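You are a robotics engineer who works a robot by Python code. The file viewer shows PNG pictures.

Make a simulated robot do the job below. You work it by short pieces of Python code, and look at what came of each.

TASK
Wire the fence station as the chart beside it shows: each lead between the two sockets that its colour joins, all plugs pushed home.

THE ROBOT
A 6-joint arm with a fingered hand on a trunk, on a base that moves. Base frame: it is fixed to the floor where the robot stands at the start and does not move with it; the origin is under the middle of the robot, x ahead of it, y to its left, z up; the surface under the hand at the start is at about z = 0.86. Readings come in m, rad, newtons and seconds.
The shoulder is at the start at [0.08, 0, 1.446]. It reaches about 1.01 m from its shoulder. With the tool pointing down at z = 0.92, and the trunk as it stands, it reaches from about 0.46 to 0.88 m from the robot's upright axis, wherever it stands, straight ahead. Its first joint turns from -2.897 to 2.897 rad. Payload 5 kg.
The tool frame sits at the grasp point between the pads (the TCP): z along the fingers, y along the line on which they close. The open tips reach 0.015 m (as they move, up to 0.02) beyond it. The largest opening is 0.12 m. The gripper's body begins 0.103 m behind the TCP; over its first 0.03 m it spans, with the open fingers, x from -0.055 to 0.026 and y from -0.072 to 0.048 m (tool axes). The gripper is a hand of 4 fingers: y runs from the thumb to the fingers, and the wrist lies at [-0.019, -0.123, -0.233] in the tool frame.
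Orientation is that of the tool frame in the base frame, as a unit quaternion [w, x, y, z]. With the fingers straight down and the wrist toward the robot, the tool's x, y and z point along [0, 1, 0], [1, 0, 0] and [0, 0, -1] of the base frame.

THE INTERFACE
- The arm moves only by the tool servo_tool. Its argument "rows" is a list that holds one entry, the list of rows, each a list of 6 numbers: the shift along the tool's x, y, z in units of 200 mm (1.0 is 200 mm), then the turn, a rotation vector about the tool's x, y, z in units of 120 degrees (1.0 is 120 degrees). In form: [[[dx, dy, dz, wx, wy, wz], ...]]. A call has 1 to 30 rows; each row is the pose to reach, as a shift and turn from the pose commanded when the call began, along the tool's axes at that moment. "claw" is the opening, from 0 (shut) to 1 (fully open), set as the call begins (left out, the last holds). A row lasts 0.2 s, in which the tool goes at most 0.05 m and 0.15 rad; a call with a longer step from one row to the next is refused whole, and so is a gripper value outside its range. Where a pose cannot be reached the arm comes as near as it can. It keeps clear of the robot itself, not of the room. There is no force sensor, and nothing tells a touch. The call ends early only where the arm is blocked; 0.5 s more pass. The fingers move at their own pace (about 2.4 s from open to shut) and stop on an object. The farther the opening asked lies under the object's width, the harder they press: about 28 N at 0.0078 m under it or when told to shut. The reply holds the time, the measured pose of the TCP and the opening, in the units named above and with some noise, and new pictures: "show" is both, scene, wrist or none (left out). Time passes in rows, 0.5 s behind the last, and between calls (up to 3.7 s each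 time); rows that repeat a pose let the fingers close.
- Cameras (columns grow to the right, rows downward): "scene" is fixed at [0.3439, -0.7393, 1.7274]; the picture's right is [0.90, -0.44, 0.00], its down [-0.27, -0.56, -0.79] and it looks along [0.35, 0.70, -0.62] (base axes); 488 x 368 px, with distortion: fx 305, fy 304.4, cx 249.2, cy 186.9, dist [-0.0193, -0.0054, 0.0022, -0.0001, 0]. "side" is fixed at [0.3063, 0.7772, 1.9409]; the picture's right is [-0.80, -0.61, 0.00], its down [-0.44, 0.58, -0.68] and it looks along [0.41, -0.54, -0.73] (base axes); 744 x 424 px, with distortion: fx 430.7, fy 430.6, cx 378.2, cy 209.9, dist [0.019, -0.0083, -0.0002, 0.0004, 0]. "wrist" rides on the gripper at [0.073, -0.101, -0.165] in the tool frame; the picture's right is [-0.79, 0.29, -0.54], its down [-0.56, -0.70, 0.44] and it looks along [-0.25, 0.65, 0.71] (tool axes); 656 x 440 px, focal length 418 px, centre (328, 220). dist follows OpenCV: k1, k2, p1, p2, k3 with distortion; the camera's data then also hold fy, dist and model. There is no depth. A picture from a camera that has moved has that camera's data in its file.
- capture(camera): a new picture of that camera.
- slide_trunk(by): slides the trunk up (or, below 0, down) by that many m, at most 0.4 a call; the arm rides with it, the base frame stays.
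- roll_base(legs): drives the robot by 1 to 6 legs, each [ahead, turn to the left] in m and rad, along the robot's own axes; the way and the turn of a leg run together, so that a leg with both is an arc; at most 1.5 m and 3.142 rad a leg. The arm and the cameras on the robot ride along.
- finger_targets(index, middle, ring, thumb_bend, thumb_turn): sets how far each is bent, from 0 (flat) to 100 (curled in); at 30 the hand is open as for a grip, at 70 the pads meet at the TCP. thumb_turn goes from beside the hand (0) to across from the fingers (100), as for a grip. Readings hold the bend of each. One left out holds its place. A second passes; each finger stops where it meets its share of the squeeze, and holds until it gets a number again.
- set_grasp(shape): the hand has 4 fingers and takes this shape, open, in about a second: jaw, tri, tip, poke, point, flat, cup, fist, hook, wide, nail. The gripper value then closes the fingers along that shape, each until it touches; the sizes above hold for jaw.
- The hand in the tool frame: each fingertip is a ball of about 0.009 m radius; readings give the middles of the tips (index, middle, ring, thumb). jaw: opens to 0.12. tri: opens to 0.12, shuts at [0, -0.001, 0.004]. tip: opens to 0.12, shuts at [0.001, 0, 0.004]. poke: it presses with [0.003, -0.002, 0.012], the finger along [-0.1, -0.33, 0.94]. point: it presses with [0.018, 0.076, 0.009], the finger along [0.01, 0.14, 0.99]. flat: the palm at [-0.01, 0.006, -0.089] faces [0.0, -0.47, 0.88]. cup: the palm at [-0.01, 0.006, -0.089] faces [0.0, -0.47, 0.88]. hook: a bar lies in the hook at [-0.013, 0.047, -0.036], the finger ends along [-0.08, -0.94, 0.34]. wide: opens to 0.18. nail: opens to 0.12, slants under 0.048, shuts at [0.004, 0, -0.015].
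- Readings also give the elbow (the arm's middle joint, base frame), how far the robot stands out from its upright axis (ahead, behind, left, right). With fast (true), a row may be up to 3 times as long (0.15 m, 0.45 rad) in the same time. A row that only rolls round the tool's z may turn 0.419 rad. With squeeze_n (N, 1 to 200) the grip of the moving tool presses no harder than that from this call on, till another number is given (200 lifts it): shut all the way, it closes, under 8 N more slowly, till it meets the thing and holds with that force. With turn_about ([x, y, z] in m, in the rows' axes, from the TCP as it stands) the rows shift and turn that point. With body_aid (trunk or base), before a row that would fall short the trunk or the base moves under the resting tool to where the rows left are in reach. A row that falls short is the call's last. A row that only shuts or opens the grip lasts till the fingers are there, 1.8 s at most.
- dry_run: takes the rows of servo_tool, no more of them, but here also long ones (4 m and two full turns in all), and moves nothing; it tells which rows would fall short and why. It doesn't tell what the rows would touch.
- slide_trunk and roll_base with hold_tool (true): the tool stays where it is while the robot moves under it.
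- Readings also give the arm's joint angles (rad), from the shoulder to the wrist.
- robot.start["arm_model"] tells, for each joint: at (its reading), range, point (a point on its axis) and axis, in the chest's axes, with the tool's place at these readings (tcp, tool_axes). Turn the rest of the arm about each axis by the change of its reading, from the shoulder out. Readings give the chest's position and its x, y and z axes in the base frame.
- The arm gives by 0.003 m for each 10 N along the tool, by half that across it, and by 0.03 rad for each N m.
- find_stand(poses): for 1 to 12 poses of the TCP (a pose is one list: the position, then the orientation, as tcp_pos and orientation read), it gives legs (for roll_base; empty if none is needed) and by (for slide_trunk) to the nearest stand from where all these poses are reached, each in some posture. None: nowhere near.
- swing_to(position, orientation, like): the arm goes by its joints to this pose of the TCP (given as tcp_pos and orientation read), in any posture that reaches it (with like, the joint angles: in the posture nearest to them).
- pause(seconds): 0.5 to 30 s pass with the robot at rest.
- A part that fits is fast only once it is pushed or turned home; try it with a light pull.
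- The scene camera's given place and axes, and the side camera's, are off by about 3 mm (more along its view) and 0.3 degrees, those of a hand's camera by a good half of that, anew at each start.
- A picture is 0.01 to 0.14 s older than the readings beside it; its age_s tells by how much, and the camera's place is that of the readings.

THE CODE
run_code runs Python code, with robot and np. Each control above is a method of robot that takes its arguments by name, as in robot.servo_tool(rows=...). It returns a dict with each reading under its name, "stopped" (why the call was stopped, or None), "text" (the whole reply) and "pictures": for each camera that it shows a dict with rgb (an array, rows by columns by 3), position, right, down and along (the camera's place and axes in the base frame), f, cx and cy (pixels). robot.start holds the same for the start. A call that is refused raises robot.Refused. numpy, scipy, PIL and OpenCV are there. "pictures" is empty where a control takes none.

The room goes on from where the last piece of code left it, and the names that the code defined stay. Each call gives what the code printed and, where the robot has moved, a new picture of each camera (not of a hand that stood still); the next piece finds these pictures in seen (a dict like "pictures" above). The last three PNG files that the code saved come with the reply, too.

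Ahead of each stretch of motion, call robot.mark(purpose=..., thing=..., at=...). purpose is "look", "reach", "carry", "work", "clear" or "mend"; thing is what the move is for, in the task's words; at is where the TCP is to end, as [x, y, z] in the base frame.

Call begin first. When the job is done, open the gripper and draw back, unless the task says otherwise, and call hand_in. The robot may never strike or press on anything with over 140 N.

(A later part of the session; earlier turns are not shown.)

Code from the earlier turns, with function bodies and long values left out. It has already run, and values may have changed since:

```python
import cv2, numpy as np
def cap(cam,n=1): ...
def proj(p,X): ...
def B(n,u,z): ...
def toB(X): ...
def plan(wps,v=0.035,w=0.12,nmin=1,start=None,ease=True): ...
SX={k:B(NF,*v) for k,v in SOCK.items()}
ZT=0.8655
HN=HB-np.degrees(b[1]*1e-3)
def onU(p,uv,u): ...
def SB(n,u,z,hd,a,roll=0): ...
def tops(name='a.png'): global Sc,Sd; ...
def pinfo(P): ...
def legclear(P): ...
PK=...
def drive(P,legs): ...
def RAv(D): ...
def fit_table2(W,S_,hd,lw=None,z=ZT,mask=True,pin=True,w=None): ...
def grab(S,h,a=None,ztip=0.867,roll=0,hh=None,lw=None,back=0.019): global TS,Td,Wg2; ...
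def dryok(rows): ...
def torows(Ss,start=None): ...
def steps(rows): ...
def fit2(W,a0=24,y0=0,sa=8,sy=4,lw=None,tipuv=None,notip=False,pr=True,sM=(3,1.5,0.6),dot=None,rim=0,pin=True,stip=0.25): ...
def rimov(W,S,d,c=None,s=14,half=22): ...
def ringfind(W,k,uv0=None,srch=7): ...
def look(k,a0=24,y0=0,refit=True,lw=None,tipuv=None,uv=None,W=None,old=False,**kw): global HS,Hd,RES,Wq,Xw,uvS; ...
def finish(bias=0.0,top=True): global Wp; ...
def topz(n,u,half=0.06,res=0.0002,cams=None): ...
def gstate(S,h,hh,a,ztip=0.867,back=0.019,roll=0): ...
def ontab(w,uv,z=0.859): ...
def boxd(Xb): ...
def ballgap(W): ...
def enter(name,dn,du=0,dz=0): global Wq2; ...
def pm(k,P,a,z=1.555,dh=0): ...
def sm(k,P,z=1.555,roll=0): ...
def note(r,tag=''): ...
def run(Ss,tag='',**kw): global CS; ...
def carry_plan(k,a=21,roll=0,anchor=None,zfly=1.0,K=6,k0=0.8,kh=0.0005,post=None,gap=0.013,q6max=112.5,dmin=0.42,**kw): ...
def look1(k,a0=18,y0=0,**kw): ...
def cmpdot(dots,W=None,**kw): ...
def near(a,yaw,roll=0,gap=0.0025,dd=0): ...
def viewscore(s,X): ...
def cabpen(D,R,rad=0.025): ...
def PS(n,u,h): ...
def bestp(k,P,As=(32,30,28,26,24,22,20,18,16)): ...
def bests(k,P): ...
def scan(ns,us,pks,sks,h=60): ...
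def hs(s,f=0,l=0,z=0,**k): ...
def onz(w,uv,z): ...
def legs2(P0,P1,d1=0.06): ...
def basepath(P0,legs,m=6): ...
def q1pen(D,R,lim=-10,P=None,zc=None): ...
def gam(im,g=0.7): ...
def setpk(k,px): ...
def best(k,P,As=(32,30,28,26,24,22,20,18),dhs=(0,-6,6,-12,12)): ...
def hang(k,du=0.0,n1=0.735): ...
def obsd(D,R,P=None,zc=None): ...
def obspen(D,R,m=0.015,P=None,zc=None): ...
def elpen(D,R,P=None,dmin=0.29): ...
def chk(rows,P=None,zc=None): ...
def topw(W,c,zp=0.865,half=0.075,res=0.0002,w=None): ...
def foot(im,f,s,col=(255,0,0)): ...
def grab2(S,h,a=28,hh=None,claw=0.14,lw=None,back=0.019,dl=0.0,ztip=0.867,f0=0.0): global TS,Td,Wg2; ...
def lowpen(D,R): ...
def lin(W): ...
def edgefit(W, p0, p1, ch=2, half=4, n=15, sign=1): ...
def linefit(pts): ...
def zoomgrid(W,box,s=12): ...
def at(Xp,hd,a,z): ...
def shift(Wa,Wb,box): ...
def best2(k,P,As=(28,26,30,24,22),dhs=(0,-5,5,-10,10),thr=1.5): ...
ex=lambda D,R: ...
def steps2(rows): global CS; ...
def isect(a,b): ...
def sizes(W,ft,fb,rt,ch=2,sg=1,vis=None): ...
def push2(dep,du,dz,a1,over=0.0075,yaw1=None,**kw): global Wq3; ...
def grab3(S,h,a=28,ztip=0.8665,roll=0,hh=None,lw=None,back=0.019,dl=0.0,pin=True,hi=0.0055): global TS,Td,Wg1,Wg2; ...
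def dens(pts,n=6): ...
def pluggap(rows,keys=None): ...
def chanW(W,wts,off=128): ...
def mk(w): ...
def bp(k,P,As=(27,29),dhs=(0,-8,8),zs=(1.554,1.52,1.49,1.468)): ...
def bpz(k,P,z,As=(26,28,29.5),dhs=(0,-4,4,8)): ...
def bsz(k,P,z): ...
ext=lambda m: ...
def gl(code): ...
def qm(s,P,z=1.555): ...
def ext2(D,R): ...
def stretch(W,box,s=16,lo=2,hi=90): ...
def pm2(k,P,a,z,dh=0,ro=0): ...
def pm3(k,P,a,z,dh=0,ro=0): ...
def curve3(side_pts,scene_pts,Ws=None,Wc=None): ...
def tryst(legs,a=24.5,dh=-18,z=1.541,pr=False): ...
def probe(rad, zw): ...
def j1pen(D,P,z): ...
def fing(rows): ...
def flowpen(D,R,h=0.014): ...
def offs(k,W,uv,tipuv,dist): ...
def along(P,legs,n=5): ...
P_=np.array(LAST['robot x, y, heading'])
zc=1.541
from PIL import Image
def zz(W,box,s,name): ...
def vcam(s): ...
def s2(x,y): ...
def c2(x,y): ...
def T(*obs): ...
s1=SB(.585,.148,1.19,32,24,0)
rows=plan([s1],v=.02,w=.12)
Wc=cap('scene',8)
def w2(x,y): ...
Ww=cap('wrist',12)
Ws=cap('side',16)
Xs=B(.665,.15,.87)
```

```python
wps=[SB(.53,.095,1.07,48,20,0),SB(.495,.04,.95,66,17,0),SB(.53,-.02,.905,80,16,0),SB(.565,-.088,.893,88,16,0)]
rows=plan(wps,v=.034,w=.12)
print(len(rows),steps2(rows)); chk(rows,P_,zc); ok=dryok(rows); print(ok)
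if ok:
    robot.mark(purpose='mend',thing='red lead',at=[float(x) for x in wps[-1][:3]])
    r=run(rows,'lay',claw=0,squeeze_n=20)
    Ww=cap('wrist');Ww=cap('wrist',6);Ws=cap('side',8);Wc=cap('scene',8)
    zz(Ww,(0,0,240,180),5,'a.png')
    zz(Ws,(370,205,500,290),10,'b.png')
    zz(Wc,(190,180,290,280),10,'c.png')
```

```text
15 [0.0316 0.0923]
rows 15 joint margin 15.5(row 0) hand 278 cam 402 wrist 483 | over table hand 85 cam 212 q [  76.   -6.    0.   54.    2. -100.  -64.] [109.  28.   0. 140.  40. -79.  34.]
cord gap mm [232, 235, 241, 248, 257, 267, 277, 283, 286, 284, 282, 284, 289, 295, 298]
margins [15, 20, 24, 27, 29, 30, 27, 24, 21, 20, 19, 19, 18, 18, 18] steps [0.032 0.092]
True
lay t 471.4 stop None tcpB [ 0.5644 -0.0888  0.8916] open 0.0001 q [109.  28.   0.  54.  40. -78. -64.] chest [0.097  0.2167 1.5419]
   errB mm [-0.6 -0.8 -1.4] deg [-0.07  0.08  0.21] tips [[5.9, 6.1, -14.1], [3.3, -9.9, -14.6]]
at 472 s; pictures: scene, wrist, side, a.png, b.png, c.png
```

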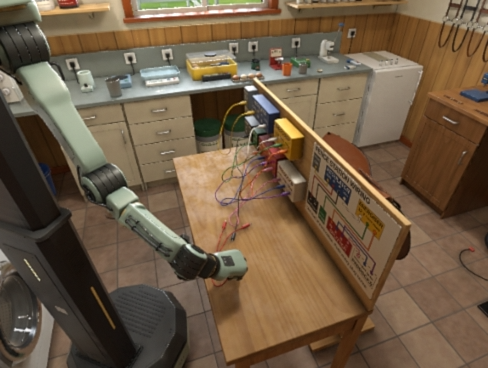

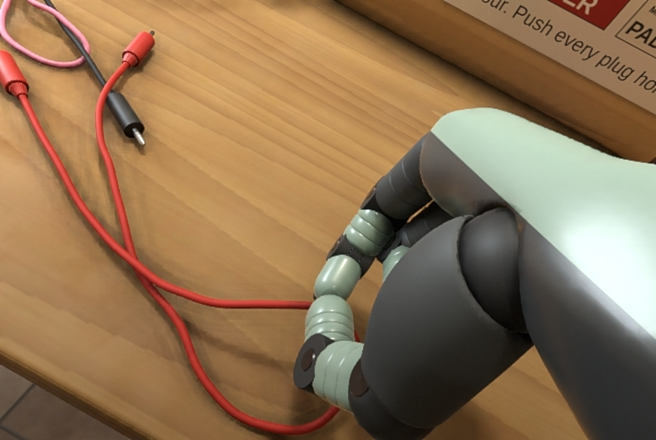

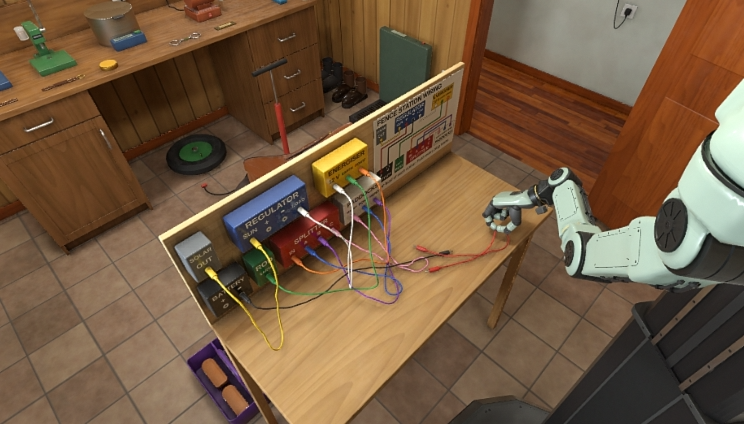

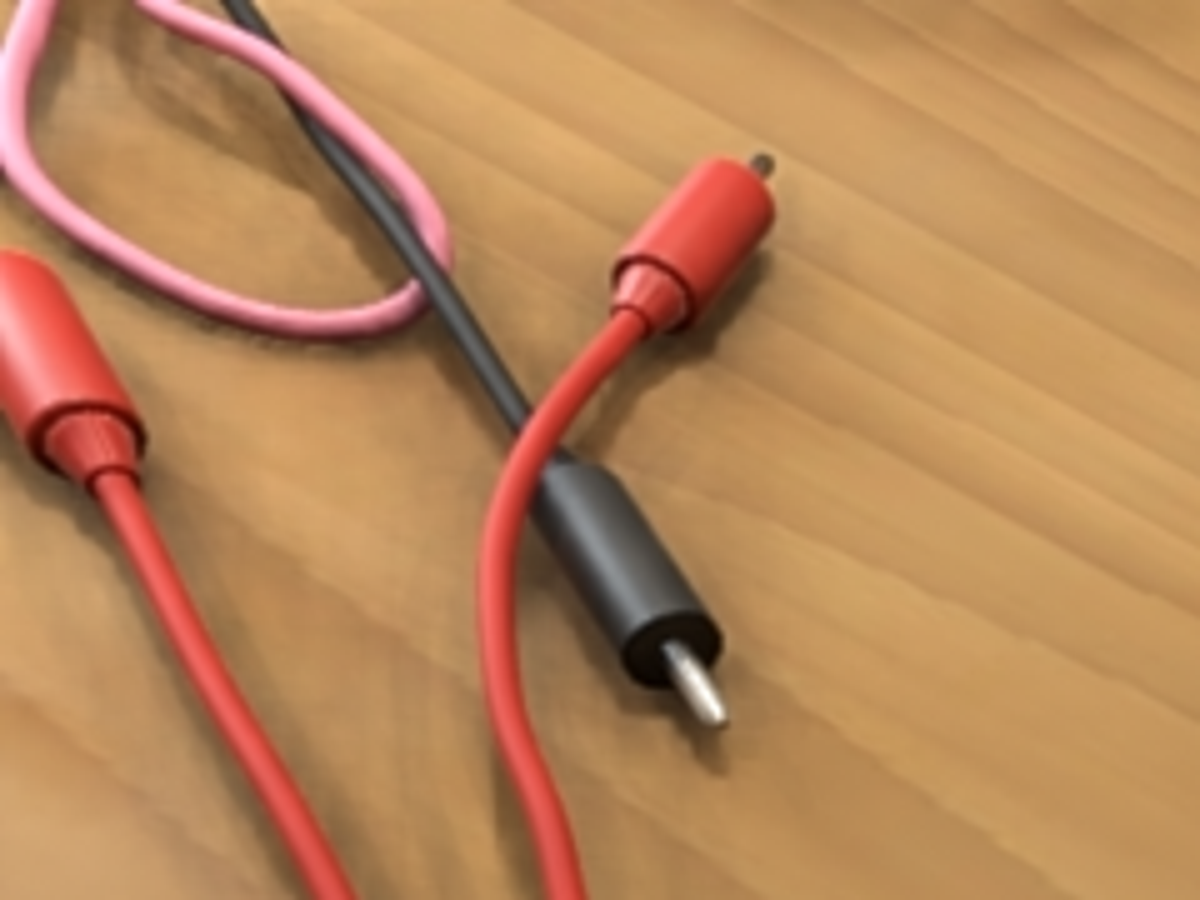

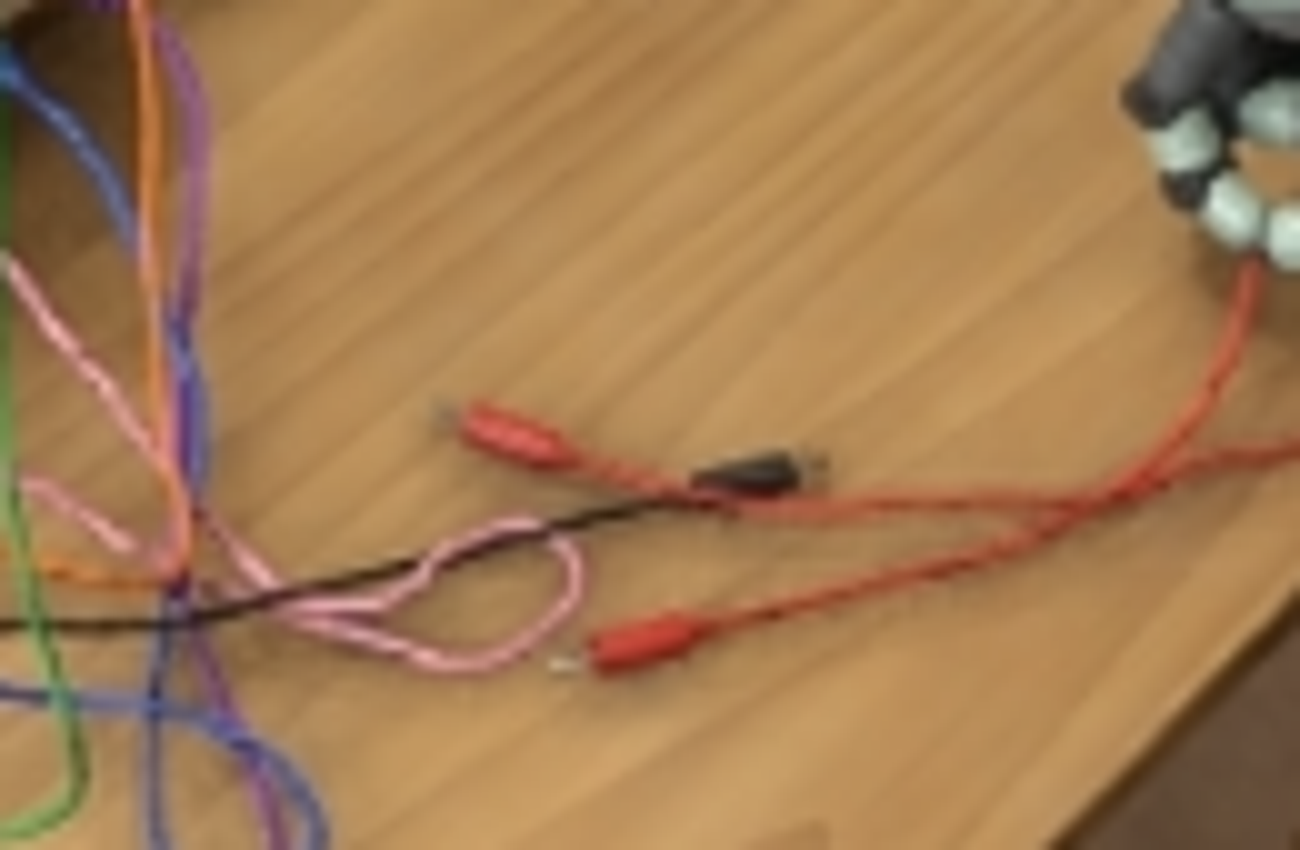

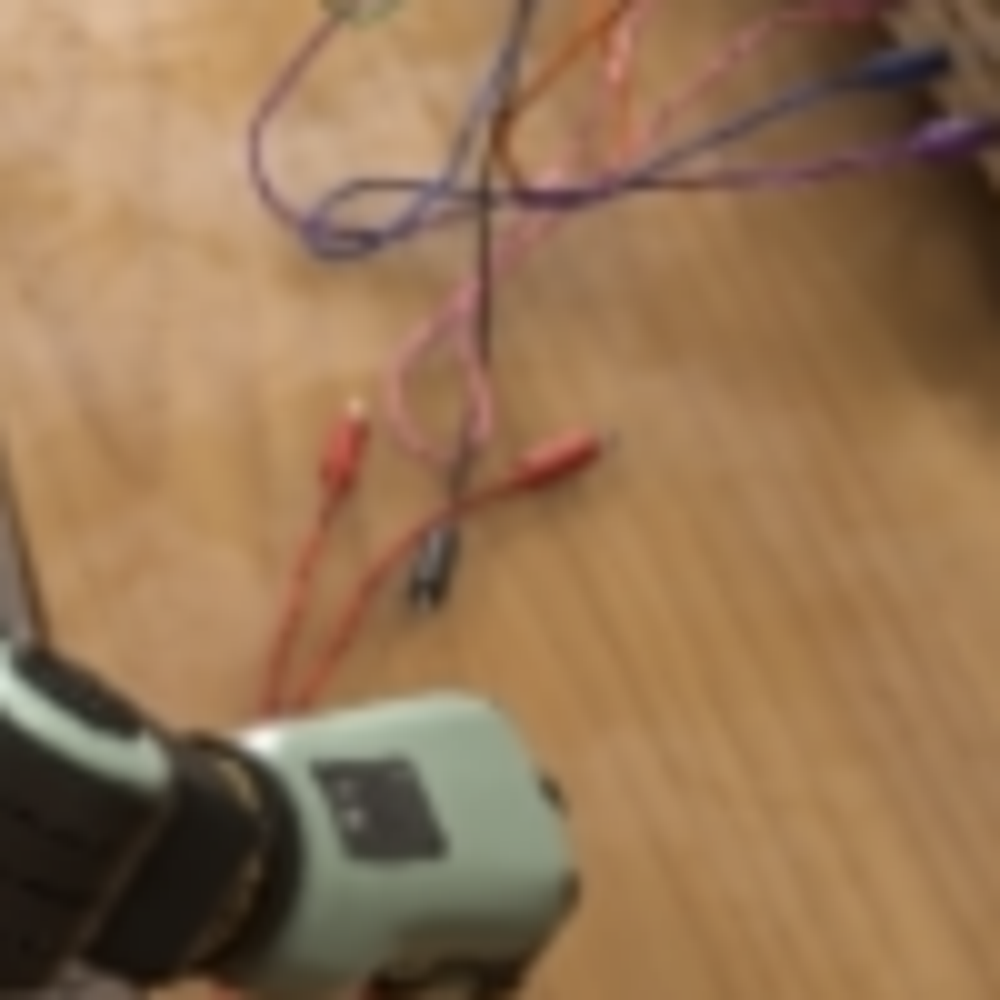

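```python
def w2(x,y): return (x/5,y/5)
def s2(x,y): return (370+x/10,205+y/10)
def c2(x,y): return (190+x/10,180+y/10)
for nm,a_,b_,c_ in [('rd1 f',(15,285),(592,658),(352,428)),('rd1 r',(88,440),(685,635),(335,482)),('rd2 f',(740,195),(465,420),(598,443)),('rd2 r',(655,290),(545,450),(535,470)),('bk2 f',(672,648),(795,472),(428,598)),('bk2 r',(572,495),(715,485),(440,540))]:
    print(nm,T((Ww,w2(*a_)),(Ws,s2(*b_)),(Wc,c2(*c_))))
tops('a.png')
print(P_,zc,pinfo(P_))
print({k:(np.round(toB(v[0]),3),round(v[1]-HN,1)) for k,v in PK.items()})
print({k:np.round(toB(v),4) for k,v in SX.items()})
```

```text
rd1 f (array([0.6265, 0.1627, 0.8637]), [[-2.0, 4.8], [-0.1, -0.6], [0.2, -0.5]])
rd1 r (array([0.6118, 0.1365, 0.8633]), [[-0.8, 4.4], [-0.2, -0.5], [0.1, -0.5]])
rd2 f (array([0.7142, 0.1213, 0.8637]), [[-0.3, 1.5], [-0.3, -0.5], [-0.2, -0.0]])
rd2 r (array([0.6863, 0.1141, 0.8647]), [[0.1, 0.4], [-0.1, -0.1], [-0.1, -0.0]])
bk2 f (array([0.6272, 0.0651, 0.8648]), [[0.0, 3.6], [-0.5, -0.6], [-0.3, -0.3]])
bk2 r (array([0.6395, 0.0891, 0.868 ]), [[0.6, 2.9], [-0.3, -0.4], [-0.2, -0.3]])
[0.1243 0.2033 0.7824] 1.541 base n0.097 u0.218 sh n0.146 u0.281 hdrel 52
{'bk1': (array([0.621, 0.013, 0.866]), np.float64(214.0)), 'bk2': (array([0.676, 0.042, 0.866]), np.float64(262.7)), 'ye1': (array([0.542, 0.253, 0.866]), np.float64(225.8)), 'ye2': (array([0.567, 0.04 , 0.866]), np.float64(238.5)), 'wh1': (array([0.605, 0.273, 0.866]), np.float64(243.6)), 'wh2': (array([0.53 , 0.305, 0.866]), np.float64(221.2)), 'rd1': (array([0.84 , 0.187, 0.866]), np.float64(-28.3)), 'rd2': (array([0.857, 0.004, 0.866]), np.float64(-44.8)), 'gr1': (array([0.856, 0.608, 0.866]), np.float64(-10.0)), 'gr2': (array([0.825, 0.567, 0.866]), np.float64(-24.7)), 'or2': (array([ 0.663, -0.1  ,  0.866]),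 np.float64(264.1)), 't': (array([ 0.76 , -0.03 ,  0.866]), np.float64(35.0))}
{'SOLAR': array([0.8873, 0.6727, 1.1291]), 'SUN': array([0.8869, 0.5527, 1.1291]), 'R+': array([0.8867, 0.5047, 1.1291]), 'R-': array([0.8866, 0.4567, 1.1291]), 'LOAD': array([0.8864, 0.4087, 1.1291]), '12V': array([0.886 , 0.2867, 1.1291]), 'EARTH': array([0.8858, 0.2387, 1.1291]), 'FENCE': array([0.8857, 0.1907, 1.1291]), 'B+': array([0.8873, 0.6727, 0.969 ]), 'B-': array([0.8871, 0.6247, 0.969 ]), 'ROD': array([0.8868, 0.5427, 0.969 ]), 'IN': array([0.8866, 0.4578, 0.969 ]), 'A': array([0.8864, 0.4098, 0.969 ]), 'B': array([0.8862, 0.3618, 0.969 ]), 'C': array([0.8861, 0.3138, 0.969 ]), 'MARES': array([0.8858, 0.2328, 0.969 ]), 'PONY': array([0.8857, 0.1848, 0.969 ]), 'HERD': array([0.8855, 0.1368, 0.969 ])}
at 472 s; pictures: a.png
```

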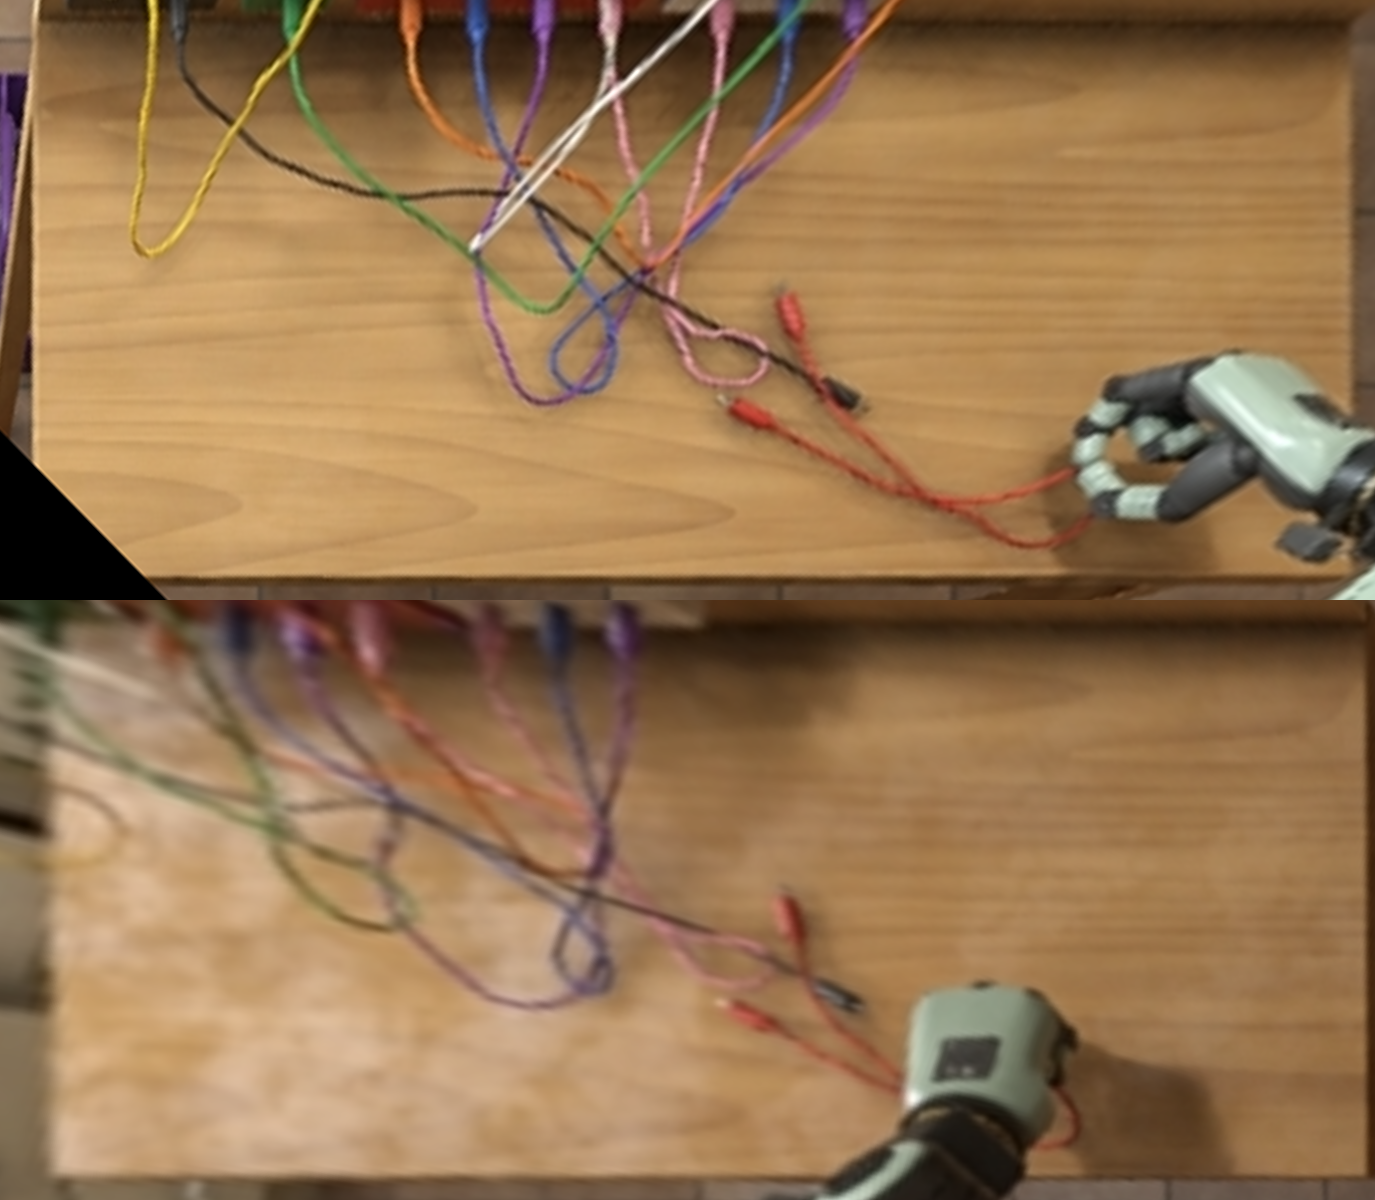

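```python
PK['rd1']=(B(.6265,.1627,ZT),60.7+HN);PK['rd2']=(B(.7142,.1213,ZT),14.5+HN);PK['bk2']=(B(.6272,.0651,ZT),243+HN)
PK['rdx']=(B(.59,.17,ZT),232+HN)
print(drive(P_,[[.14,0]]))
def bpk(k,P,z,As=(25,27,29),dhs=(0,-6,6,-12,12,-18,18)):
    out=[]
    for a in As:
        for dh in dhs:
            s=gstate(PK[k][0],PK[k][1],PK[k][1]+dh,a)
            m,q=qm(s,P,z)
            out.append((round(float(m),1)-abs(dh)*.3,round(float(m),1),a,dh,np.round(q).astype(int).tolist() if q is not None else None))
    return max(out)[1:]
for d in (0,.08,.14,.2,.26):
    P=drive(P_,[[d,0]]) 
    P=np.array(P[-1]) if np.ndim(P)>1 else np.array(P)
    print('d',d,pinfo(P),round(legclear(P),3))
    for z in (1.554,1.48,1.42):
        print('  z',z,{k:bpk(k,P,z)[:3] for k in ('rd1','rd2','bk2','rdx')},{k:np.round(sm(k,P,z),1).tolist() for k in ('R+','R-','B+')})
```

```text
[0.2236 0.302  0.7824]
d 0 base n0.097 u0.218 sh n0.146 u0.281 hdrel 52 0.616
  z 1.554 {'rd1': (53.1, 25, -18), 'rd2': (54.5, 29, 0), 'bk2': (-99.0, 29, 0), 'rdx': (-99.0, 29, 0)} {'R+': 7.8, 'R-': 14.2, 'B+': -142.4}
  z 1.48 {'rd1': (53.1, 25, -18), 'rd2': (61.1, 29, 0), 'bk2': (-99.0, 29, 0), 'rdx': (3.5, 25, 12)} {'R+': 7.5, 'R-': 7.0, 'B+': -112.2}
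  z 1.42 {'rd1': (53.1, 25, -18), 'rd2': (57.3, 29, 12), 'bk2': (2.4, 29, 12), 'rdx': (-9.8, 29, 0)} {'R+': 2.5, 'R-': 2.1, 'B+': -91.7}
d 0.08 base n0.146 u0.281 sh n0.195 u0.344 hdrel 52 0.537
  z 1.554 {'rd1': (39.1, 25, -18), 'rd2': (56.4, 25, -6), 'bk2': (-99.0, 29, 0), 'rdx': (-99.0, 29, 0)} {'R+': 8.5, 'R-': 9.5, 'B+': -73.2}
  z 1.48 {'rd1': (39.1, 25, -18), 'rd2': (56.4, 25, -6), 'bk2': (-0.3, 25, 12), 'rdx': (2.2, 29, -18)} {'R+': 1.5, 'R-': 2.4, 'B+': -40.4}
  z 1.42 {'rd1': (39.1, 25, -18), 'rd2': (53.1, 27, 0), 'bk2': (0.2, 29, -6), 'rdx': (-17.4, 29, 0)} {'R+': -3.3, 'R-': -2.6, 'B+': -18.0}
d 0.14 base n0.183 u0.328 sh n0.232 u0.391 hdrel 52 0.477
  z 1.554 {'rd1': (23.1, 25, 0), 'rd2': (52.6, 25, -18), 'bk2': (-99.0, 29, 0), 'rdx': (9.8, 25, 12)} {'R+': 6.1, 'R-': 7.8, 'B+': -22.7}
  z 1.48 {'rd1': (23.1, 25, 0), 'rd2': (52.6, 25, -18), 'bk2': (2.2, 29, 6), 'rdx': (-7.5, 29, 0)} {'R+': -1.0, 'R-': 0.5, 'B+': 12.4}
  z 1.42 {'rd1': (23.1, 25, 0), 'rd2': (49.8, 27, -12), 'bk2': (-0.1, 27, -18), 'rdx': (-19.5, 29, 0)} {'R+': -6.0, 'R-': -4.7, 'B+': 7.4}
d 0.2 base n0.220 u0.376 sh n0.269 u0.439 hdrel 52 0.417
  z 1.554 {'rd1': (14.3, 25, 0), 'rd2': (43.7, 25, -18), 'bk2': (-99.0, 29, 0), 'rdx': (8.8, 25, 0)} {'R+': 4.9, 'R-': 7.3, 'B+': 18.9}
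  z 1.48 {'rd1': (14.3, 25, 0), 'rd2': (43.7, 25, -18), 'bk2': (1.9, 29, 0), 'rdx': (-8.8, 29, 0)} {'R+': -2.5, 'R-': -0.4, 'B+': 9.4}
  z 1.42 {'rd1': (14.3, 25, 0), 'rd2': (43.7, 25, -18), 'bk2': (-0.8, 29, -18), 'rdx': (-19.8, 29, 0)} {'R+': -7.7, 'R-': -6.1, 'B+': 2.8}
d 0.26 base n0.257 u0.423 sh n0.306 u0.486 hdrel 52 0.357
  z 1.554 {'rd1': (6.5, 25, 0), 'rd2': (34.6, 25, -18), 'bk2': (-99.0, 29, 0), 'rdx': (9.7, 27, 0)} {'R+': 4.9, 'R-': 7.9, 'B+': 15.4}
  z 1.48 {'rd1': (6.5, 25, 0), 'rd2': (34.6, 25, -18), 'bk2': (8.2, 27, 18), 'rdx': (-8.2, 29, 0)} {'R+': -3.0, 'R-': -0.6, 'B+': 6.6}
  z 1.42 {'rd1': (6.5, 25, 0), 'rd2': (34.6, 25, -18), 'bk2': (-4.1, 29, 0), 'rdx': (-18.5, 29, 0)} {'R+': -8.8, 'R-': -6.8, 'B+': 0.2}
at 472 s; pictures: none, as the robot has not moved
```

```python
def Pd(d,P0=None):
    P=drive(P_ if P0 is None else P0,[[d,0]]); return np.array(P)
S,h=PK['bk2']
for d in (0,.08,.14,.2,.24):
    P=Pd(d); print('d',d,pinfo(P))
    for z in (1.554,1.52,1.49,1.46,1.43):
        row=[]
        for hh in range(200,311,10):
            m=max(float(qm(gstate(S,hh+HN,hh+HN,a),P,z)[0]) for a in (24,26.5,29))
            row.append('%4d'%m if m>-50 else '   .')
        print('  z',z,''.join(row))
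print('         ',''.join('%4d'%x for x in range(200,311,10)))
```

```text
d 0 base n0.097 u0.218 sh n0.146 u0.281 hdrel 52
  z 1.554    .   .   .   .   .   .   .   .   .   1  12  22
  z 1.52    .   .   .   .   .   .   .   .  -3   7  15  21
  z 1.49    .   .   .   .   .   .   .  -3   1   9  12  17
  z 1.46    .   .   .   .   .   .   0  -5   2   4   8  13
  z 1.43    .   .   .   .   .   .   0  -3  -1   0   4  10
d 0.08 base n0.146 u0.281 sh n0.195 u0.344 hdrel 52
  z 1.554    .   .   .   .   .   .   .   .   1  12  21  28
  z 1.52    .   .   .   .   .   .   .  -3   7  14  19  25
  z 1.49    .   .   .   .   .   .  -1   0   7  11  15  21
  z 1.46    .   .   .   .   .   3  -5   0   3   6  12  18
  z 1.43    .   .   .   .   1  -3  -5  -3   0   3   8  14
d 0.14 base n0.183 u0.328 sh n0.232 u0.391 hdrel 52
  z 1.554    .   .   .   .   .   .   .  -1   9  18  26  33
  z 1.52    .   .   .   .   .   .  -3   3  12  18  23  30
  z 1.49    .   .   .   .   .   0  -2   5   9  13  19  26
  z 1.46    .   .   .   .   4  -2   0   2   5  10  16  23
  z 1.43    .   .   .   0  -2  -6  -4  -2   1   6  12  19
d 0.2 base n0.220 u0.376 sh n0.269 u0.439 hdrel 52
  z 1.554    .   .   .   .   .   .   .   5  15  24  31  38
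  z 1.52    .   .   .   .   .   .   0  10  16  21  28  35
  z 1.49    .   .   .   .   .  -5   4   9  12  18  24  32
  z 1.46    .   .   .   .   1  -2   2   4   8  14  20  28
  z 1.43    .   .   .   2  -3  -4  -2   0   5  10  17  24
d 0.24 base n0.244 u0.407 sh n0.293 u0.470 hdrel 52
  z 1.554    .   .   .   .   .   .   .   9  19  27  34  41
  z 1.52    .   .   .   .   .  -7   4  14  19  25  31  39
  z 1.49    .   .   .   .   .  -2   7  11  15  21  28  36
  z 1.46    .   .   .   .  -2   1   3   6  11  17  24  32
  z 1.43    .   .   .   1  -5  -2   0   3   7  13  20  28
           200 210 220 230 240 250 260 270 280 290 300 310
at 472 s; pictures: none, as the robot has not moved
```

```python
wpsA=[SB(.57,-.04,1.0,76,20,0),SB(.578,.05,1.09,62,25,0),SB(.595,.10,1.16,50,30,0),SB(.645,.12,1.225,38,34,0),SB(.65,.15,1.275,28,38,0),SB(.59,.27,1.28,15,39,0),SB(.565,.45,1.27,5,38,0),SB(.565,.64,1.255,0,36,0)]
rowsA=plan(wpsA,v=.042,w=.12)
print(len(rowsA),steps2(rowsA)); chk(rowsA,P_,zc)
wpsB=[SB(.565,.63,1.21,0,34,0),SB(.563,.53,1.13,0,30,0),SB(.56,.40,1.02,0,20,0),SB(.555,.31,.92,0,8,0),SB(.555,.29,.884,0,3,0)]
rowsB=plan(wpsB,v=.036,w=.12,start=wpsA[-1])
print(len(rowsB)); 
for s in wpsB: print(np.round(qm(s,P_,zc)[0]),np.round(qm(s,P_,zc)[1]),elpen(np.array([s]),RAv(np.array([s]))) if False else '')
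PK['ta']=(B(.60,.53,ZT),78+HN);PK['tb']=(B(.55,.63,ZT),85+HN)
for k in ('ta','tb'):
    for d in (0,.05,.1):
        print(k,d,bpk(k,Pd(d),zc))
print(r['elbow'] if 'elbow' in r else r.keys())
```

```text
25 [0.0411 0.1173]
rows 25 joint margin -12.1(row 24) hand 235 cam 393 wrist 485 | over table hand 104 cam 233 q [  -9.    7.    0.   62.  -69. -127.  -58.] [108.  33.   0. 151.  40. -81. 110.]
cord gap mm [293, 285, 281, 273, 263, 246, 234, 225, 217, 212, 215, 227, 240, 252, 260, 269, 280, 283, 283, 288, 291, 284, 281, 283, 280]
margins [19, 19, 21, 22, 23, 22, 21, 20, 19, 18, 15, 12, 9, 7, 4, 2, -1, -3, -5, -7, -9, -10, -11, -12, -12] steps [0.041 0.117]
16
-11.0 [  -8.   29.    0.  100.  -62. -126.  114.] 
-6.0 [  -1.   15.    0.  110.  -56. -121.  113.] 
4.0 [  15.    2.    0.  111.  -45. -111.  109.] 
15.0 [  29.   -1.    0.  100.  -38. -100.  102.] 
17.0 [ 33.   0.   0.  93. -37. -98.  99.] 
ta 0 (61.6, 25, 0, [27, -4, 0, 88, -9, -40, 50])
ta 0.05 (55.5, 25, 0, [31, -10, 0, 94, -4, -40, 44])
ta 0.1 (49.8, 25, 0, [37, -16, 0, 98, 2, -39, 35])
tb 0 (63.6, 25, 0, [12, -2, 0, 86, -17, -42, 62])
tb 0.05 (56.8, 25, 0, [14, -9, 0, 93, -15, -42, 59])
tb 0.1 (50.2, 25, 0, [17, -16, 0, 98, -12, -40, 56])
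[0.2785, 0.0584, 1.1999]
at 472 s; pictures: none, as the robot has not moved
```

```python
for pos in [(.565,.63,1.255),(.565,.45,1.27),(.563,.52,1.13)]:
  print(pos)
  for hd in (0,20,40,60):
    print(hd,[(a,ro,int(qm(SB(*pos,hd,a,ro),P_,zc)[0])) for a in (30,42) for ro in (-15,0,15,30)])
```

```text
(0.565, 0.63, 1.255)
0 [(30, -15, -13), (30, 0, -15), (30, 15, -18), (30, 30, -18), (42, -15, -5), (42, 0, -8), (42, 15, -9), (42, 30, -10)]
20 [(30, -15, -1), (30, 0, -6), (30, 15, -12), (30, 30, -15), (42, -15, 7), (42, 0, 2), (42, 15, -2), (42, 30, -5)]
40 [(30, -15, 9), (30, 0, 0), (30, 15, -7), (30, 30, -12), (42, -15, 20), (42, 0, 11), (42, 15, 3), (42, 30, -2)]
60 [(30, -15, 19), (30, 0, 6), (30, 15, -4), (30, 30, -10), (42, -15, 32), (42, 0, 18), (42, 15, 7), (42, 30, 0)]
(0.565, 0.45, 1.27)
0 [(30, -15, -8), (30, 0, -14), (30, 15, -21), (30, 30, -26), (42, -15, 0), (42, 0, -5), (42, 15, -11), (42, 30, -15)]
20 [(30, -15, 1), (30, 0, -8), (30, 15, -17), (30, 30, -24), (42, -15, 12), (42, 0, 3), (42, 15, -6), (42, 30, -12)]
40 [(30, -15, 11), (30, 0, -3), (30, 15, -15), (30, 30, -22), (42, -15, 25), (42, 0, 10), (42, 15, -2), (42, 30, -11)]
60 [(30, -15, 18), (30, 0, 0), (30, 15, -14), (30, 30, -21), (42, -15, 33), (42, 0, 13), (42, 15, -2), (42, 30, -11)]
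(0.563, 0.52, 1.13)
0 [(30, -15, -5), (30, 0, -6), (30, 15, -5), (30, 30, -2), (42, -15, 1), (42, 0, 1), (42, 15, 3), (42, 30, 6)]
20 [(30, -15, 8), (30, 0, 6), (30, 15, 3), (30, 30, 2), (42, -15, 18), (42, 0, 17), (42, 15, 15), (42, 30, 15)]
40 [(30, -15, 25), (30, 0, 18), (30, 15, 11), (30, 30, 5), (42, -15, 39), (42, 0, 33), (42, 15, 26), (42, 30, 18)]
60 [(30, -15, 43), (30, 0, 28), (30, 15, 15), (30, 30, 4), (42, -15, 50), (42, 0, 44), (42, 15, 28), (42, 30, 16)]
at 472 s; pictures: none, as the robot has not moved
```

```python
wpsA=[SB(.57,-.04,1.0,76,20,0),SB(.578,.05,1.09,62,25,-2),SB(.595,.10,1.16,50,30,-5),SB(.645,.12,1.225,41,34,-8),SB(.65,.15,1.275,35,38,-11),SB(.59,.27,1.28,31,40,-15),SB(.565,.45,1.27,30,40,-16),SB(.56,.63,1.255,30,40,-16)]
rowsA=plan(wpsA,v=.04,w=.12)
print(len(rowsA),steps2(rowsA)); chk(rowsA,P_,zc); ok=dryok(rowsA); print(ok)
if ok:
    robot.mark(purpose='carry',thing='red lead',at=[float(x) for x in wpsA[-1][:3]])
    r=run(rowsA,'carry',claw=0,squeeze_n=20)
    Ws=cap('side',4);Wc=cap('scene',4)
    Image.fromarray(Ws['rgb'].astype(np.uint8)).resize((1488,848),Image.LANCZOS).save('a.png')
    zz(Wc,(130,70,330,270),5,'b.png')
```

```text
26 [0.0388 0.097 ]
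rows 26 joint margin 12.3(row 25) hand 238 cam 403 wrist 485 | over table hand 103 cam 232 q [ -12.   -4.    0.   62.  -67. -103.  -58.] [108.  25.   0. 153.  40. -81.  88.]
cord gap mm [293, 285, 281, 275, 268, 251, 239, 229, 221, 216, 213, 221, 234, 247, 255, 263, 272, 283, 281, 282, 288, 291, 284, 282, 283, 282]
margins [19, 19, 20, 22, 23, 24, 24, 25, 25, 26, 26, 25, 25, 26, 27, 27, 25, 23, 21, 19, 17, 15, 14, 13, 12, 12] steps [0.039 0.097]
1 would fall short: row 14, 15, 16, 17, 18, 19, 20, 21, 22, 23, 24, 25, 26, 27 (row 14: joint 3 at its end (1 is at the shoulder); short by 0.012 m and 0.017 rad; another posture of the arm reaches the last pose; with body_aid the robot looks for a place from which the rows are in reach)
fingertips at the last pose, as now bent (base frame): [[0.633, 0.549, 1.27], [0.583, 0.539, 1.298], [0.563, 0.528, 1.29], [0.623, 0.56, 1.264]]
False
at 472 s; pictures: scene, wrist, side
```

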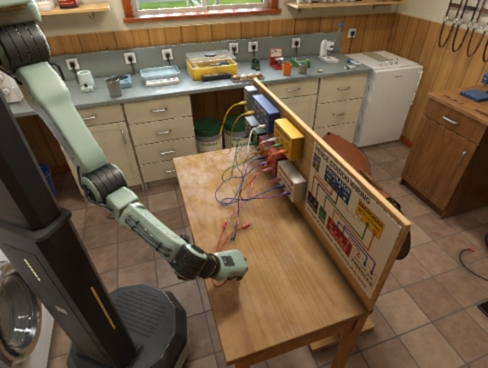

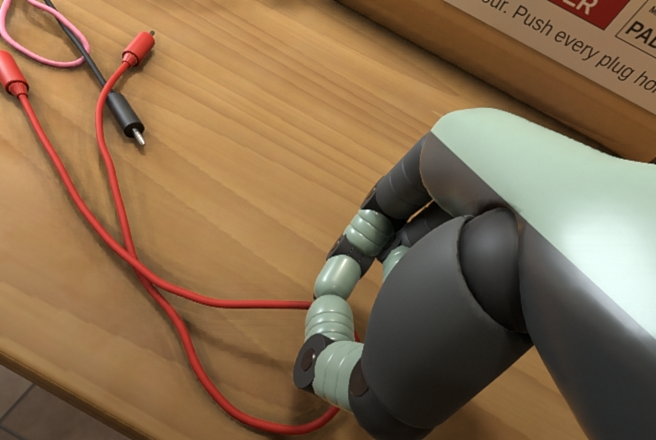

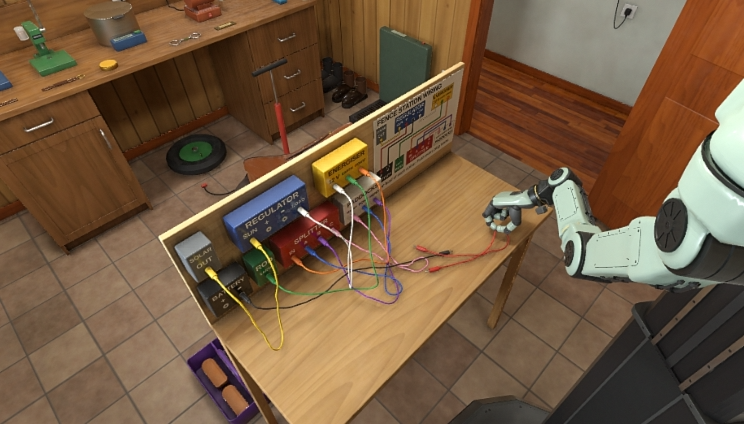

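```python
print([np.round(np.degrees(j['range'])).tolist() for j in robot.start['arm_model']['joints']] if 'joints' in robot.start['arm_model'] else robot.start['arm_model'])
for pos in [(.65,.15,1.265),(.61,.24,1.265),(.59,.33,1.265),(.58,.45,1.26),(.565,.63,1.25)]:
  res=[]
  for hd in (-10,0,10,20,30,45,60):
    for a in (10,20,30,40,50):
      for ro in (-40,-30,-20,-10,0,10):
        m,q=qm(SB(*pos,hd,a,ro),P_,zc)
        if q is None: continue
        res.append((round(min(float(m),145-q[3]),1),hd,a,ro,np.round(q).astype(int).tolist()))
  res.sort(reverse=True); print(pos); [print('   ',x) for x in res[:5]]
```

```text
{'at': [-0.08936, 0.39514, 0.0, 1.6647, -0.05428, -1.41633, 0.07976], 'range': [[-2.86234, 2.86234], [-1.15192, 2.16421], [0.0, 0.0], [0.03491, 2.56563], [-2.86234, 2.86234], [-2.00713, 2.00713], [-3.00197, 3.00197]], 'point': [[0.0799, 0.0, 0.1051], [0.0799, 0.0, 0.0001], [0.1267, 0.0042, -0.1126], [0.2716, 0.0172, -0.3607], [0.3853, 0.0273, -0.3438], [0.5885, 0.0456, -0.2352], [0.6307, 0.0456, -0.2911]], 'axis': [[0.0001, 0.0, -1.0], [0.0892, -0.996, 0.0], [0.0, 0.0, 0.0], [0.0892, -0.996, 0.0], [0.8792, 0.0788, 0.47], [0.0637, -0.9968, 0.0479], [0.6018, 0.0, -0.7986]], 'slides': [False, False, False, False, False, False, False], 'tcp': [0.7115, 0.065, -0.4682], 'tool_axes': [[0.0, 1.0, 0.0], [1.0, 0.0, 0.0], [0.0, 0.0, -1.0]]}
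(0.65, 0.15, 1.265)
    (np.float64(24.8), -10, 30, -40, [38, 10, 0, 120, -79, -90, 72])
    (np.float64(23.1), 60, 50, -40, [94, 1, 0, 122, 70, -63, -16])
    (np.float64(22.6), 0, 20, -40, [39, 10, 0, 122, -75, -90, 62])
    (np.float64(21.2), 10, 10, -40, [40, 11, 0, 124, -72, -89, 52])
    (np.float64(21.0), -10, 40, -40, [40, 4, 0, 124, -76, -80, 80])
(0.61, 0.24, 1.265)
    (np.float64(20.1), -10, 40, -40, [24, 3, 0, 125, -86, -93, 82])
    (np.float64(17.7), -10, 50, -40, [24, -3, 0, 127, -86, -84, 92])
    (np.float64(16.8), 0, 30, -40, [25, 3, 0, 128, -81, -93, 71])
    (np.float64(15.9), -10, 40, -30, [25, 5, 0, 129, -79, -98, 81])
    (15.3, 10, 10, -40, [25, 10, 0, 125, -82, -100, 54])
(0.59, 0.33, 1.265)
    (18.7, -10, 50, -40, [10, 1, 0, 122, -94, -96, 92])
    (np.float64(18.6), 0, 40, -40, [10, 2, 0, 126, -88, -96, 82])
    (np.float64(16.3), 0, 50, -40, [11, -5, 0, 129, -88, -87, 92])
    (np.float64(15.2), 10, 30, -40, [11, 2, 0, 130, -84, -95, 71])
    (15.1, -10, 50, -30, [11, 3, 0, 126, -87, -100, 94])
(0.58, 0.45, 1.26)
    (np.float64(22.5), 10, 50, -40, [-3, 0, 0, 122, -90, -90, 93])
    (np.float64(18.5), 10, 50, -30, [-2, 2, 0, 126, -83, -94, 94])
    (np.float64(18.1), 20, 40, -40, [-2, 0, 0, 127, -84, -90, 82])
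    (17.6, 30, 20, -40, [-1, 7, 0, 126, -82, -97, 63])
    (17.2, 20, 30, -40, [-2, 6, 0, 123, -86, -98, 74])
(0.565, 0.63, 1.25)
    (31.5, 30, 50, -40, [-15, 8, 0, 111, -86, -83, 97])
    (27.9, 45, 30, -40, [-14, 11, 0, 116, -78, -87, 75])
    (27.7, 30, 50, -30, [-14, 9, 0, 115, -78, -87, 97])
    (np.float64(25.7), 45, 40, -40, [-13, 5, 0, 119, -76, -78, 83])
    (24.4, 60, 10, -40, [-13, 14, 0, 116, -74, -91, 57])
at 472 s; pictures: none, as the robot has not moved
```

```python
wpsA=[SB(.57,-.04,1.0,74,16,-3),SB(.578,.05,1.09,57,16,-12),SB(.595,.10,1.16,42,17,-20),SB(.645,.12,1.225,28,19,-28),SB(.65,.15,1.27,17,22,-35),SB(.605,.26,1.275,12,28,-38),SB(.578,.45,1.268,19,35,-38),SB(.56,.63,1.255,28,37,-34)]
rowsA=plan(wpsA,v=.04,w=.12)
print(len(rowsA),steps2(rowsA)); chk(rowsA,P_,zc); ok=dryok(rowsA); print(ok)
if ok:
    robot.mark(purpose='carry',thing='red lead',at=[float(x) for x in wpsA[-1][:3]])
    r=run(rowsA,'carry',claw=0,squeeze_n=20)
    Ws=cap('side',4);Wc=cap('scene',4)
    Image.fromarray(Ws['rgb'].astype(np.uint8)).resize((1488,848),Image.LANCZOS).save('a.png')
    zz(Wc,(130,70,330,270),5,'b.png')
```

```text
26 [0.0396 0.1192]
rows 26 joint margin 16.0(row 24) hand 242 cam 350 wrist 461 | over table hand 104 cam 231 q [-16.  -6.   0.  63. -84. -99. -58.] [109.  24.   0. 137.  40. -71.  86.]
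cord gap mm [293, 286, 282, 275, 267, 251, 239, 231, 225, 220, 217, 219, 229, 236, 245, 255, 268, 272, 276, 279, 287, 286, 285, 286, 289, 287]
margins [18, 19, 21, 22, 25, 29, 34, 40, 44, 43, 41, 39, 35, 32, 29, 26, 24, 22, 21, 19, 18, 17, 16, 16, 16, 16] steps [0.04  0.119]
True
carry t 477.2 stop None tcpB [0.5606 0.6291 1.2544] open 0.0001 q [-16.  17.   0. 109. -83. -99.  86.] chest [0.097  0.2165 1.5419]
   errB mm [ 0.6 -0.9 -0.6] deg [ 0.06 -0.07 -0.16] tips [[5.9, 6.1, -14.1], [3.7, -9.9, -16.1]]
at 477 s; pictures: scene, wrist, side, a.png, b.png
```

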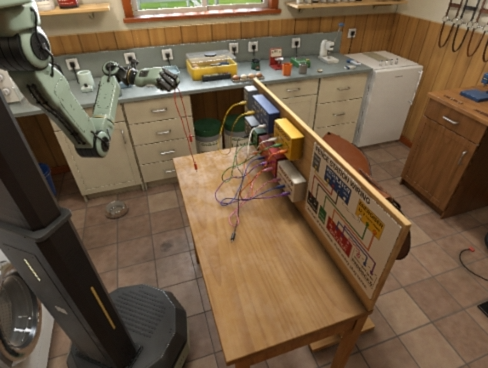

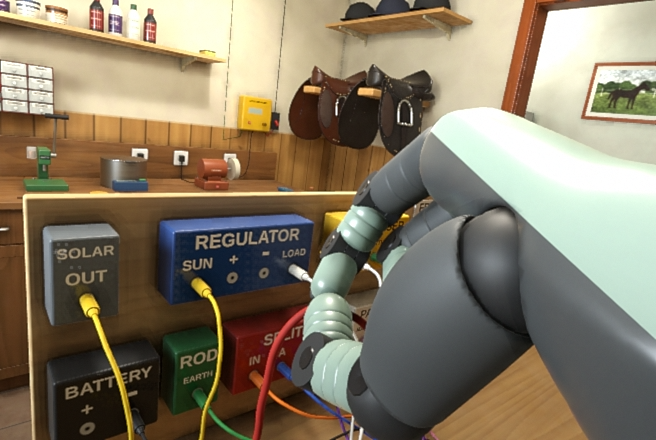

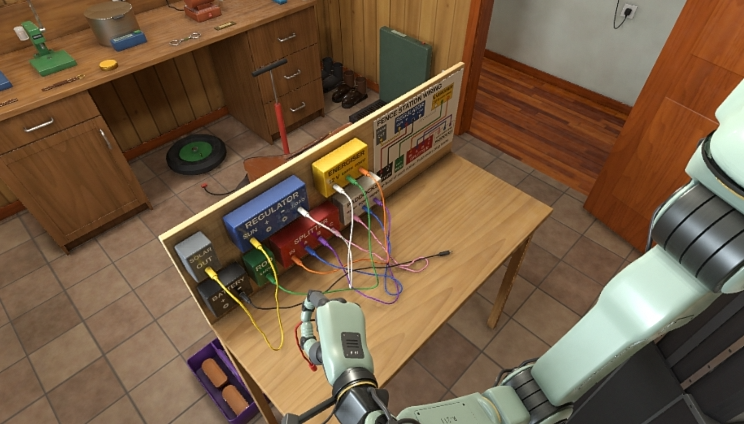

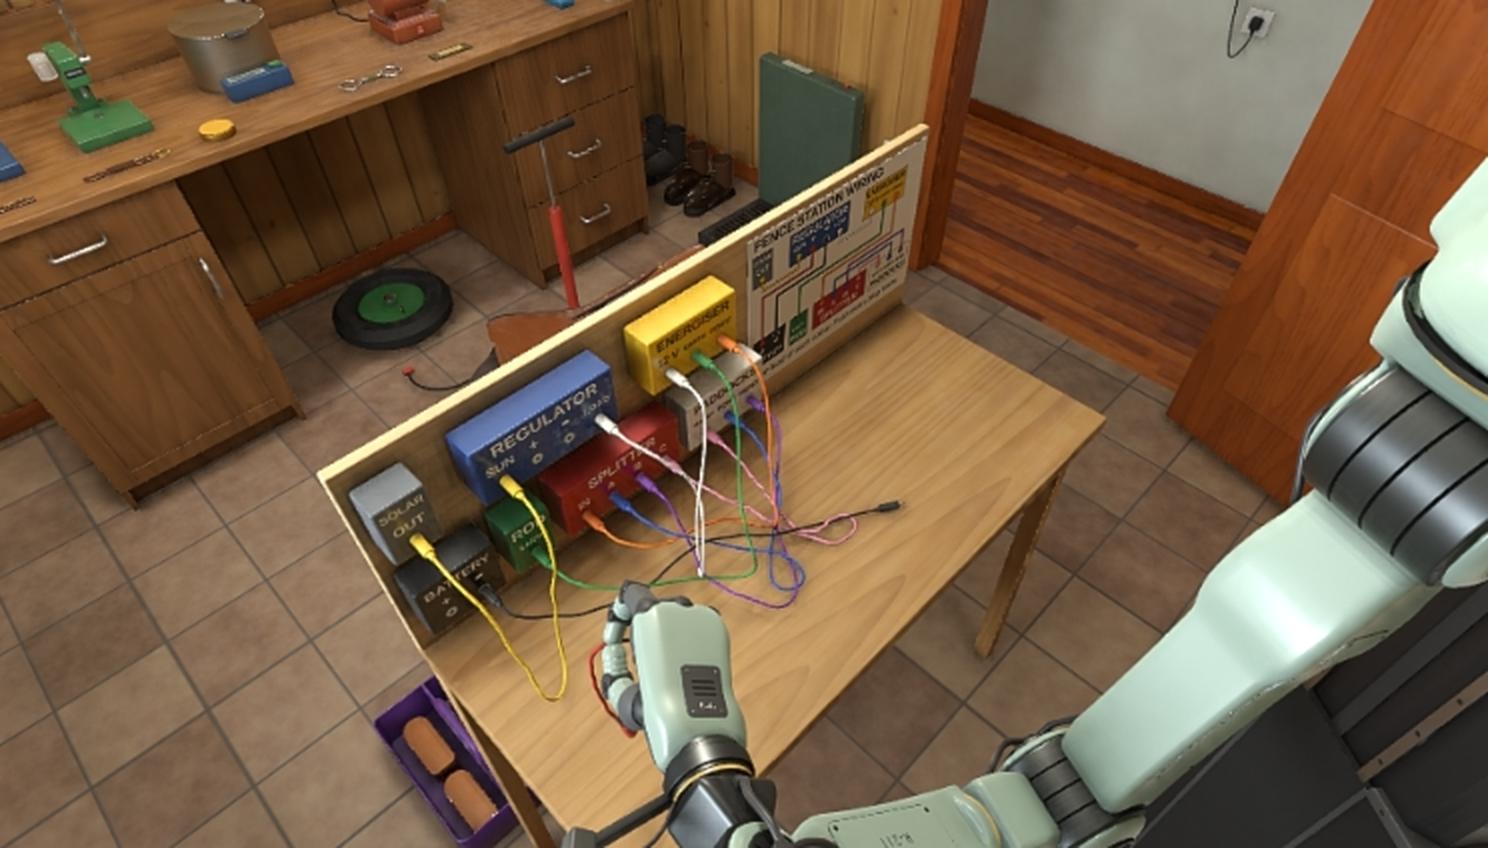

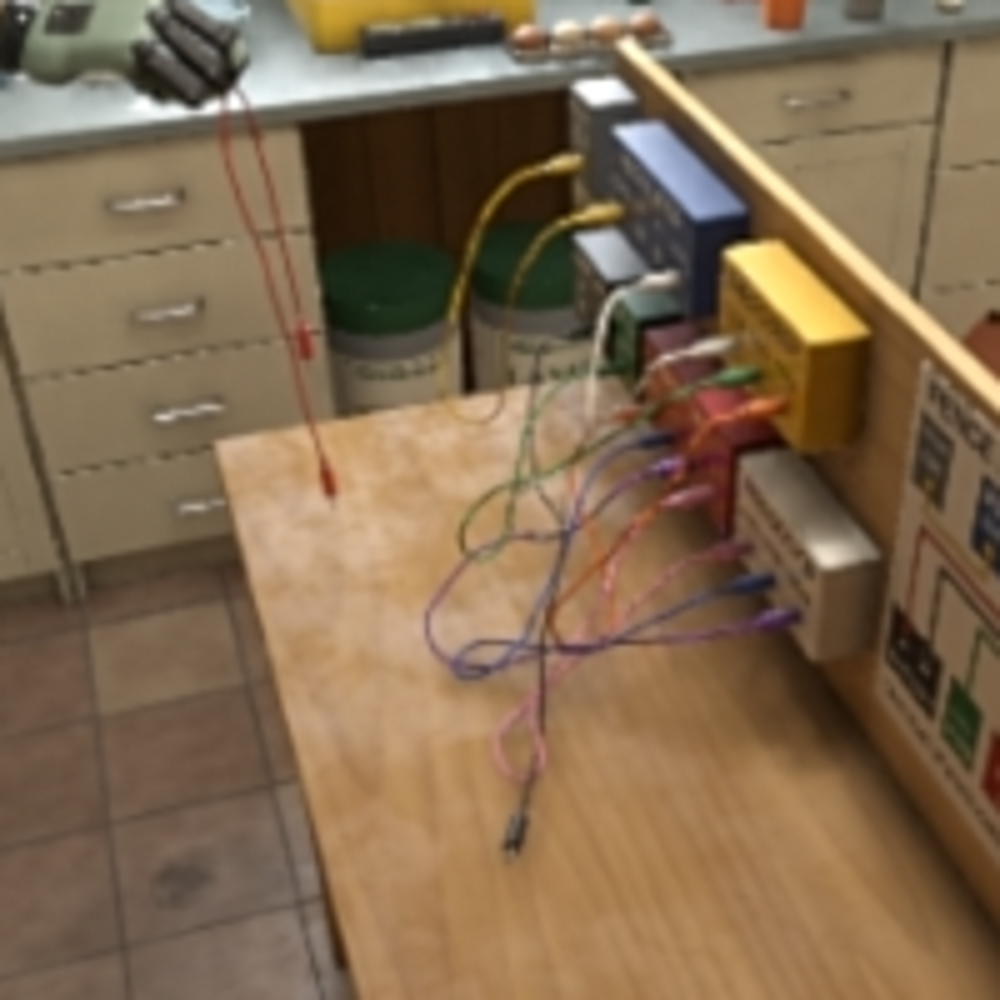

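```python
for uv in [(196.2,171),(191.5,144.5)]:
    print(uv,[np.round(toB(onU(Wc,uv,u)),3) for u in (.58,.61,.63,.65)])
print(np.round(toB(onz(Wc,(196.2,171),.859)) if False else 0))
wpsB=[SB(.56,.60,1.235,27,36,-31),SB(.562,.51,1.16,23,32,-22),SB(.565,.40,1.04,14,22,-10),SB(.56,.315,.93,6,10,-3),SB(.556,.285,.884,3,4,0)]
rowsB=plan(wpsB,v=.034,w=.12)
print(len(rowsB),steps2(rowsB)); chk(rowsB,P_,zc); print(dryok(rowsB))
```

```text
(196.2, 171) [array([0.588, 0.58 , 0.844]), array([0.592, 0.61 , 0.823]), array([0.594, 0.63 , 0.809]), array([0.597, 0.65 , 0.796])]
(191.5, 144.5) [array([0.583, 0.58 , 0.998]), array([0.586, 0.61 , 0.981]), array([0.588, 0.63 , 0.97 ]), array([0.591, 0.65 , 0.958])]
0
17 [0.0326 0.0719]
rows 17 joint margin 11.7(row 6) hand 294 cam 286 wrist 385 | over table hand 91 cam 194 q [ -15.   -4.    0.   95.  -81. -103.   86.] [ 34.  16.   0. 118. -37. -95.  99.]
cord gap mm [282, 267, 255, 246, 240, 237, 207, 179, 152, 129, 110, 98, 91, 82, 73, 68, 67]
margins [15, 14, 13, 13, 12, 12, 12, 12, 12, 13, 14, 15, 16, 17, 19, 20, 20] steps [0.033 0.072]
True
at 481 s; pictures: scene, wrist, side
```

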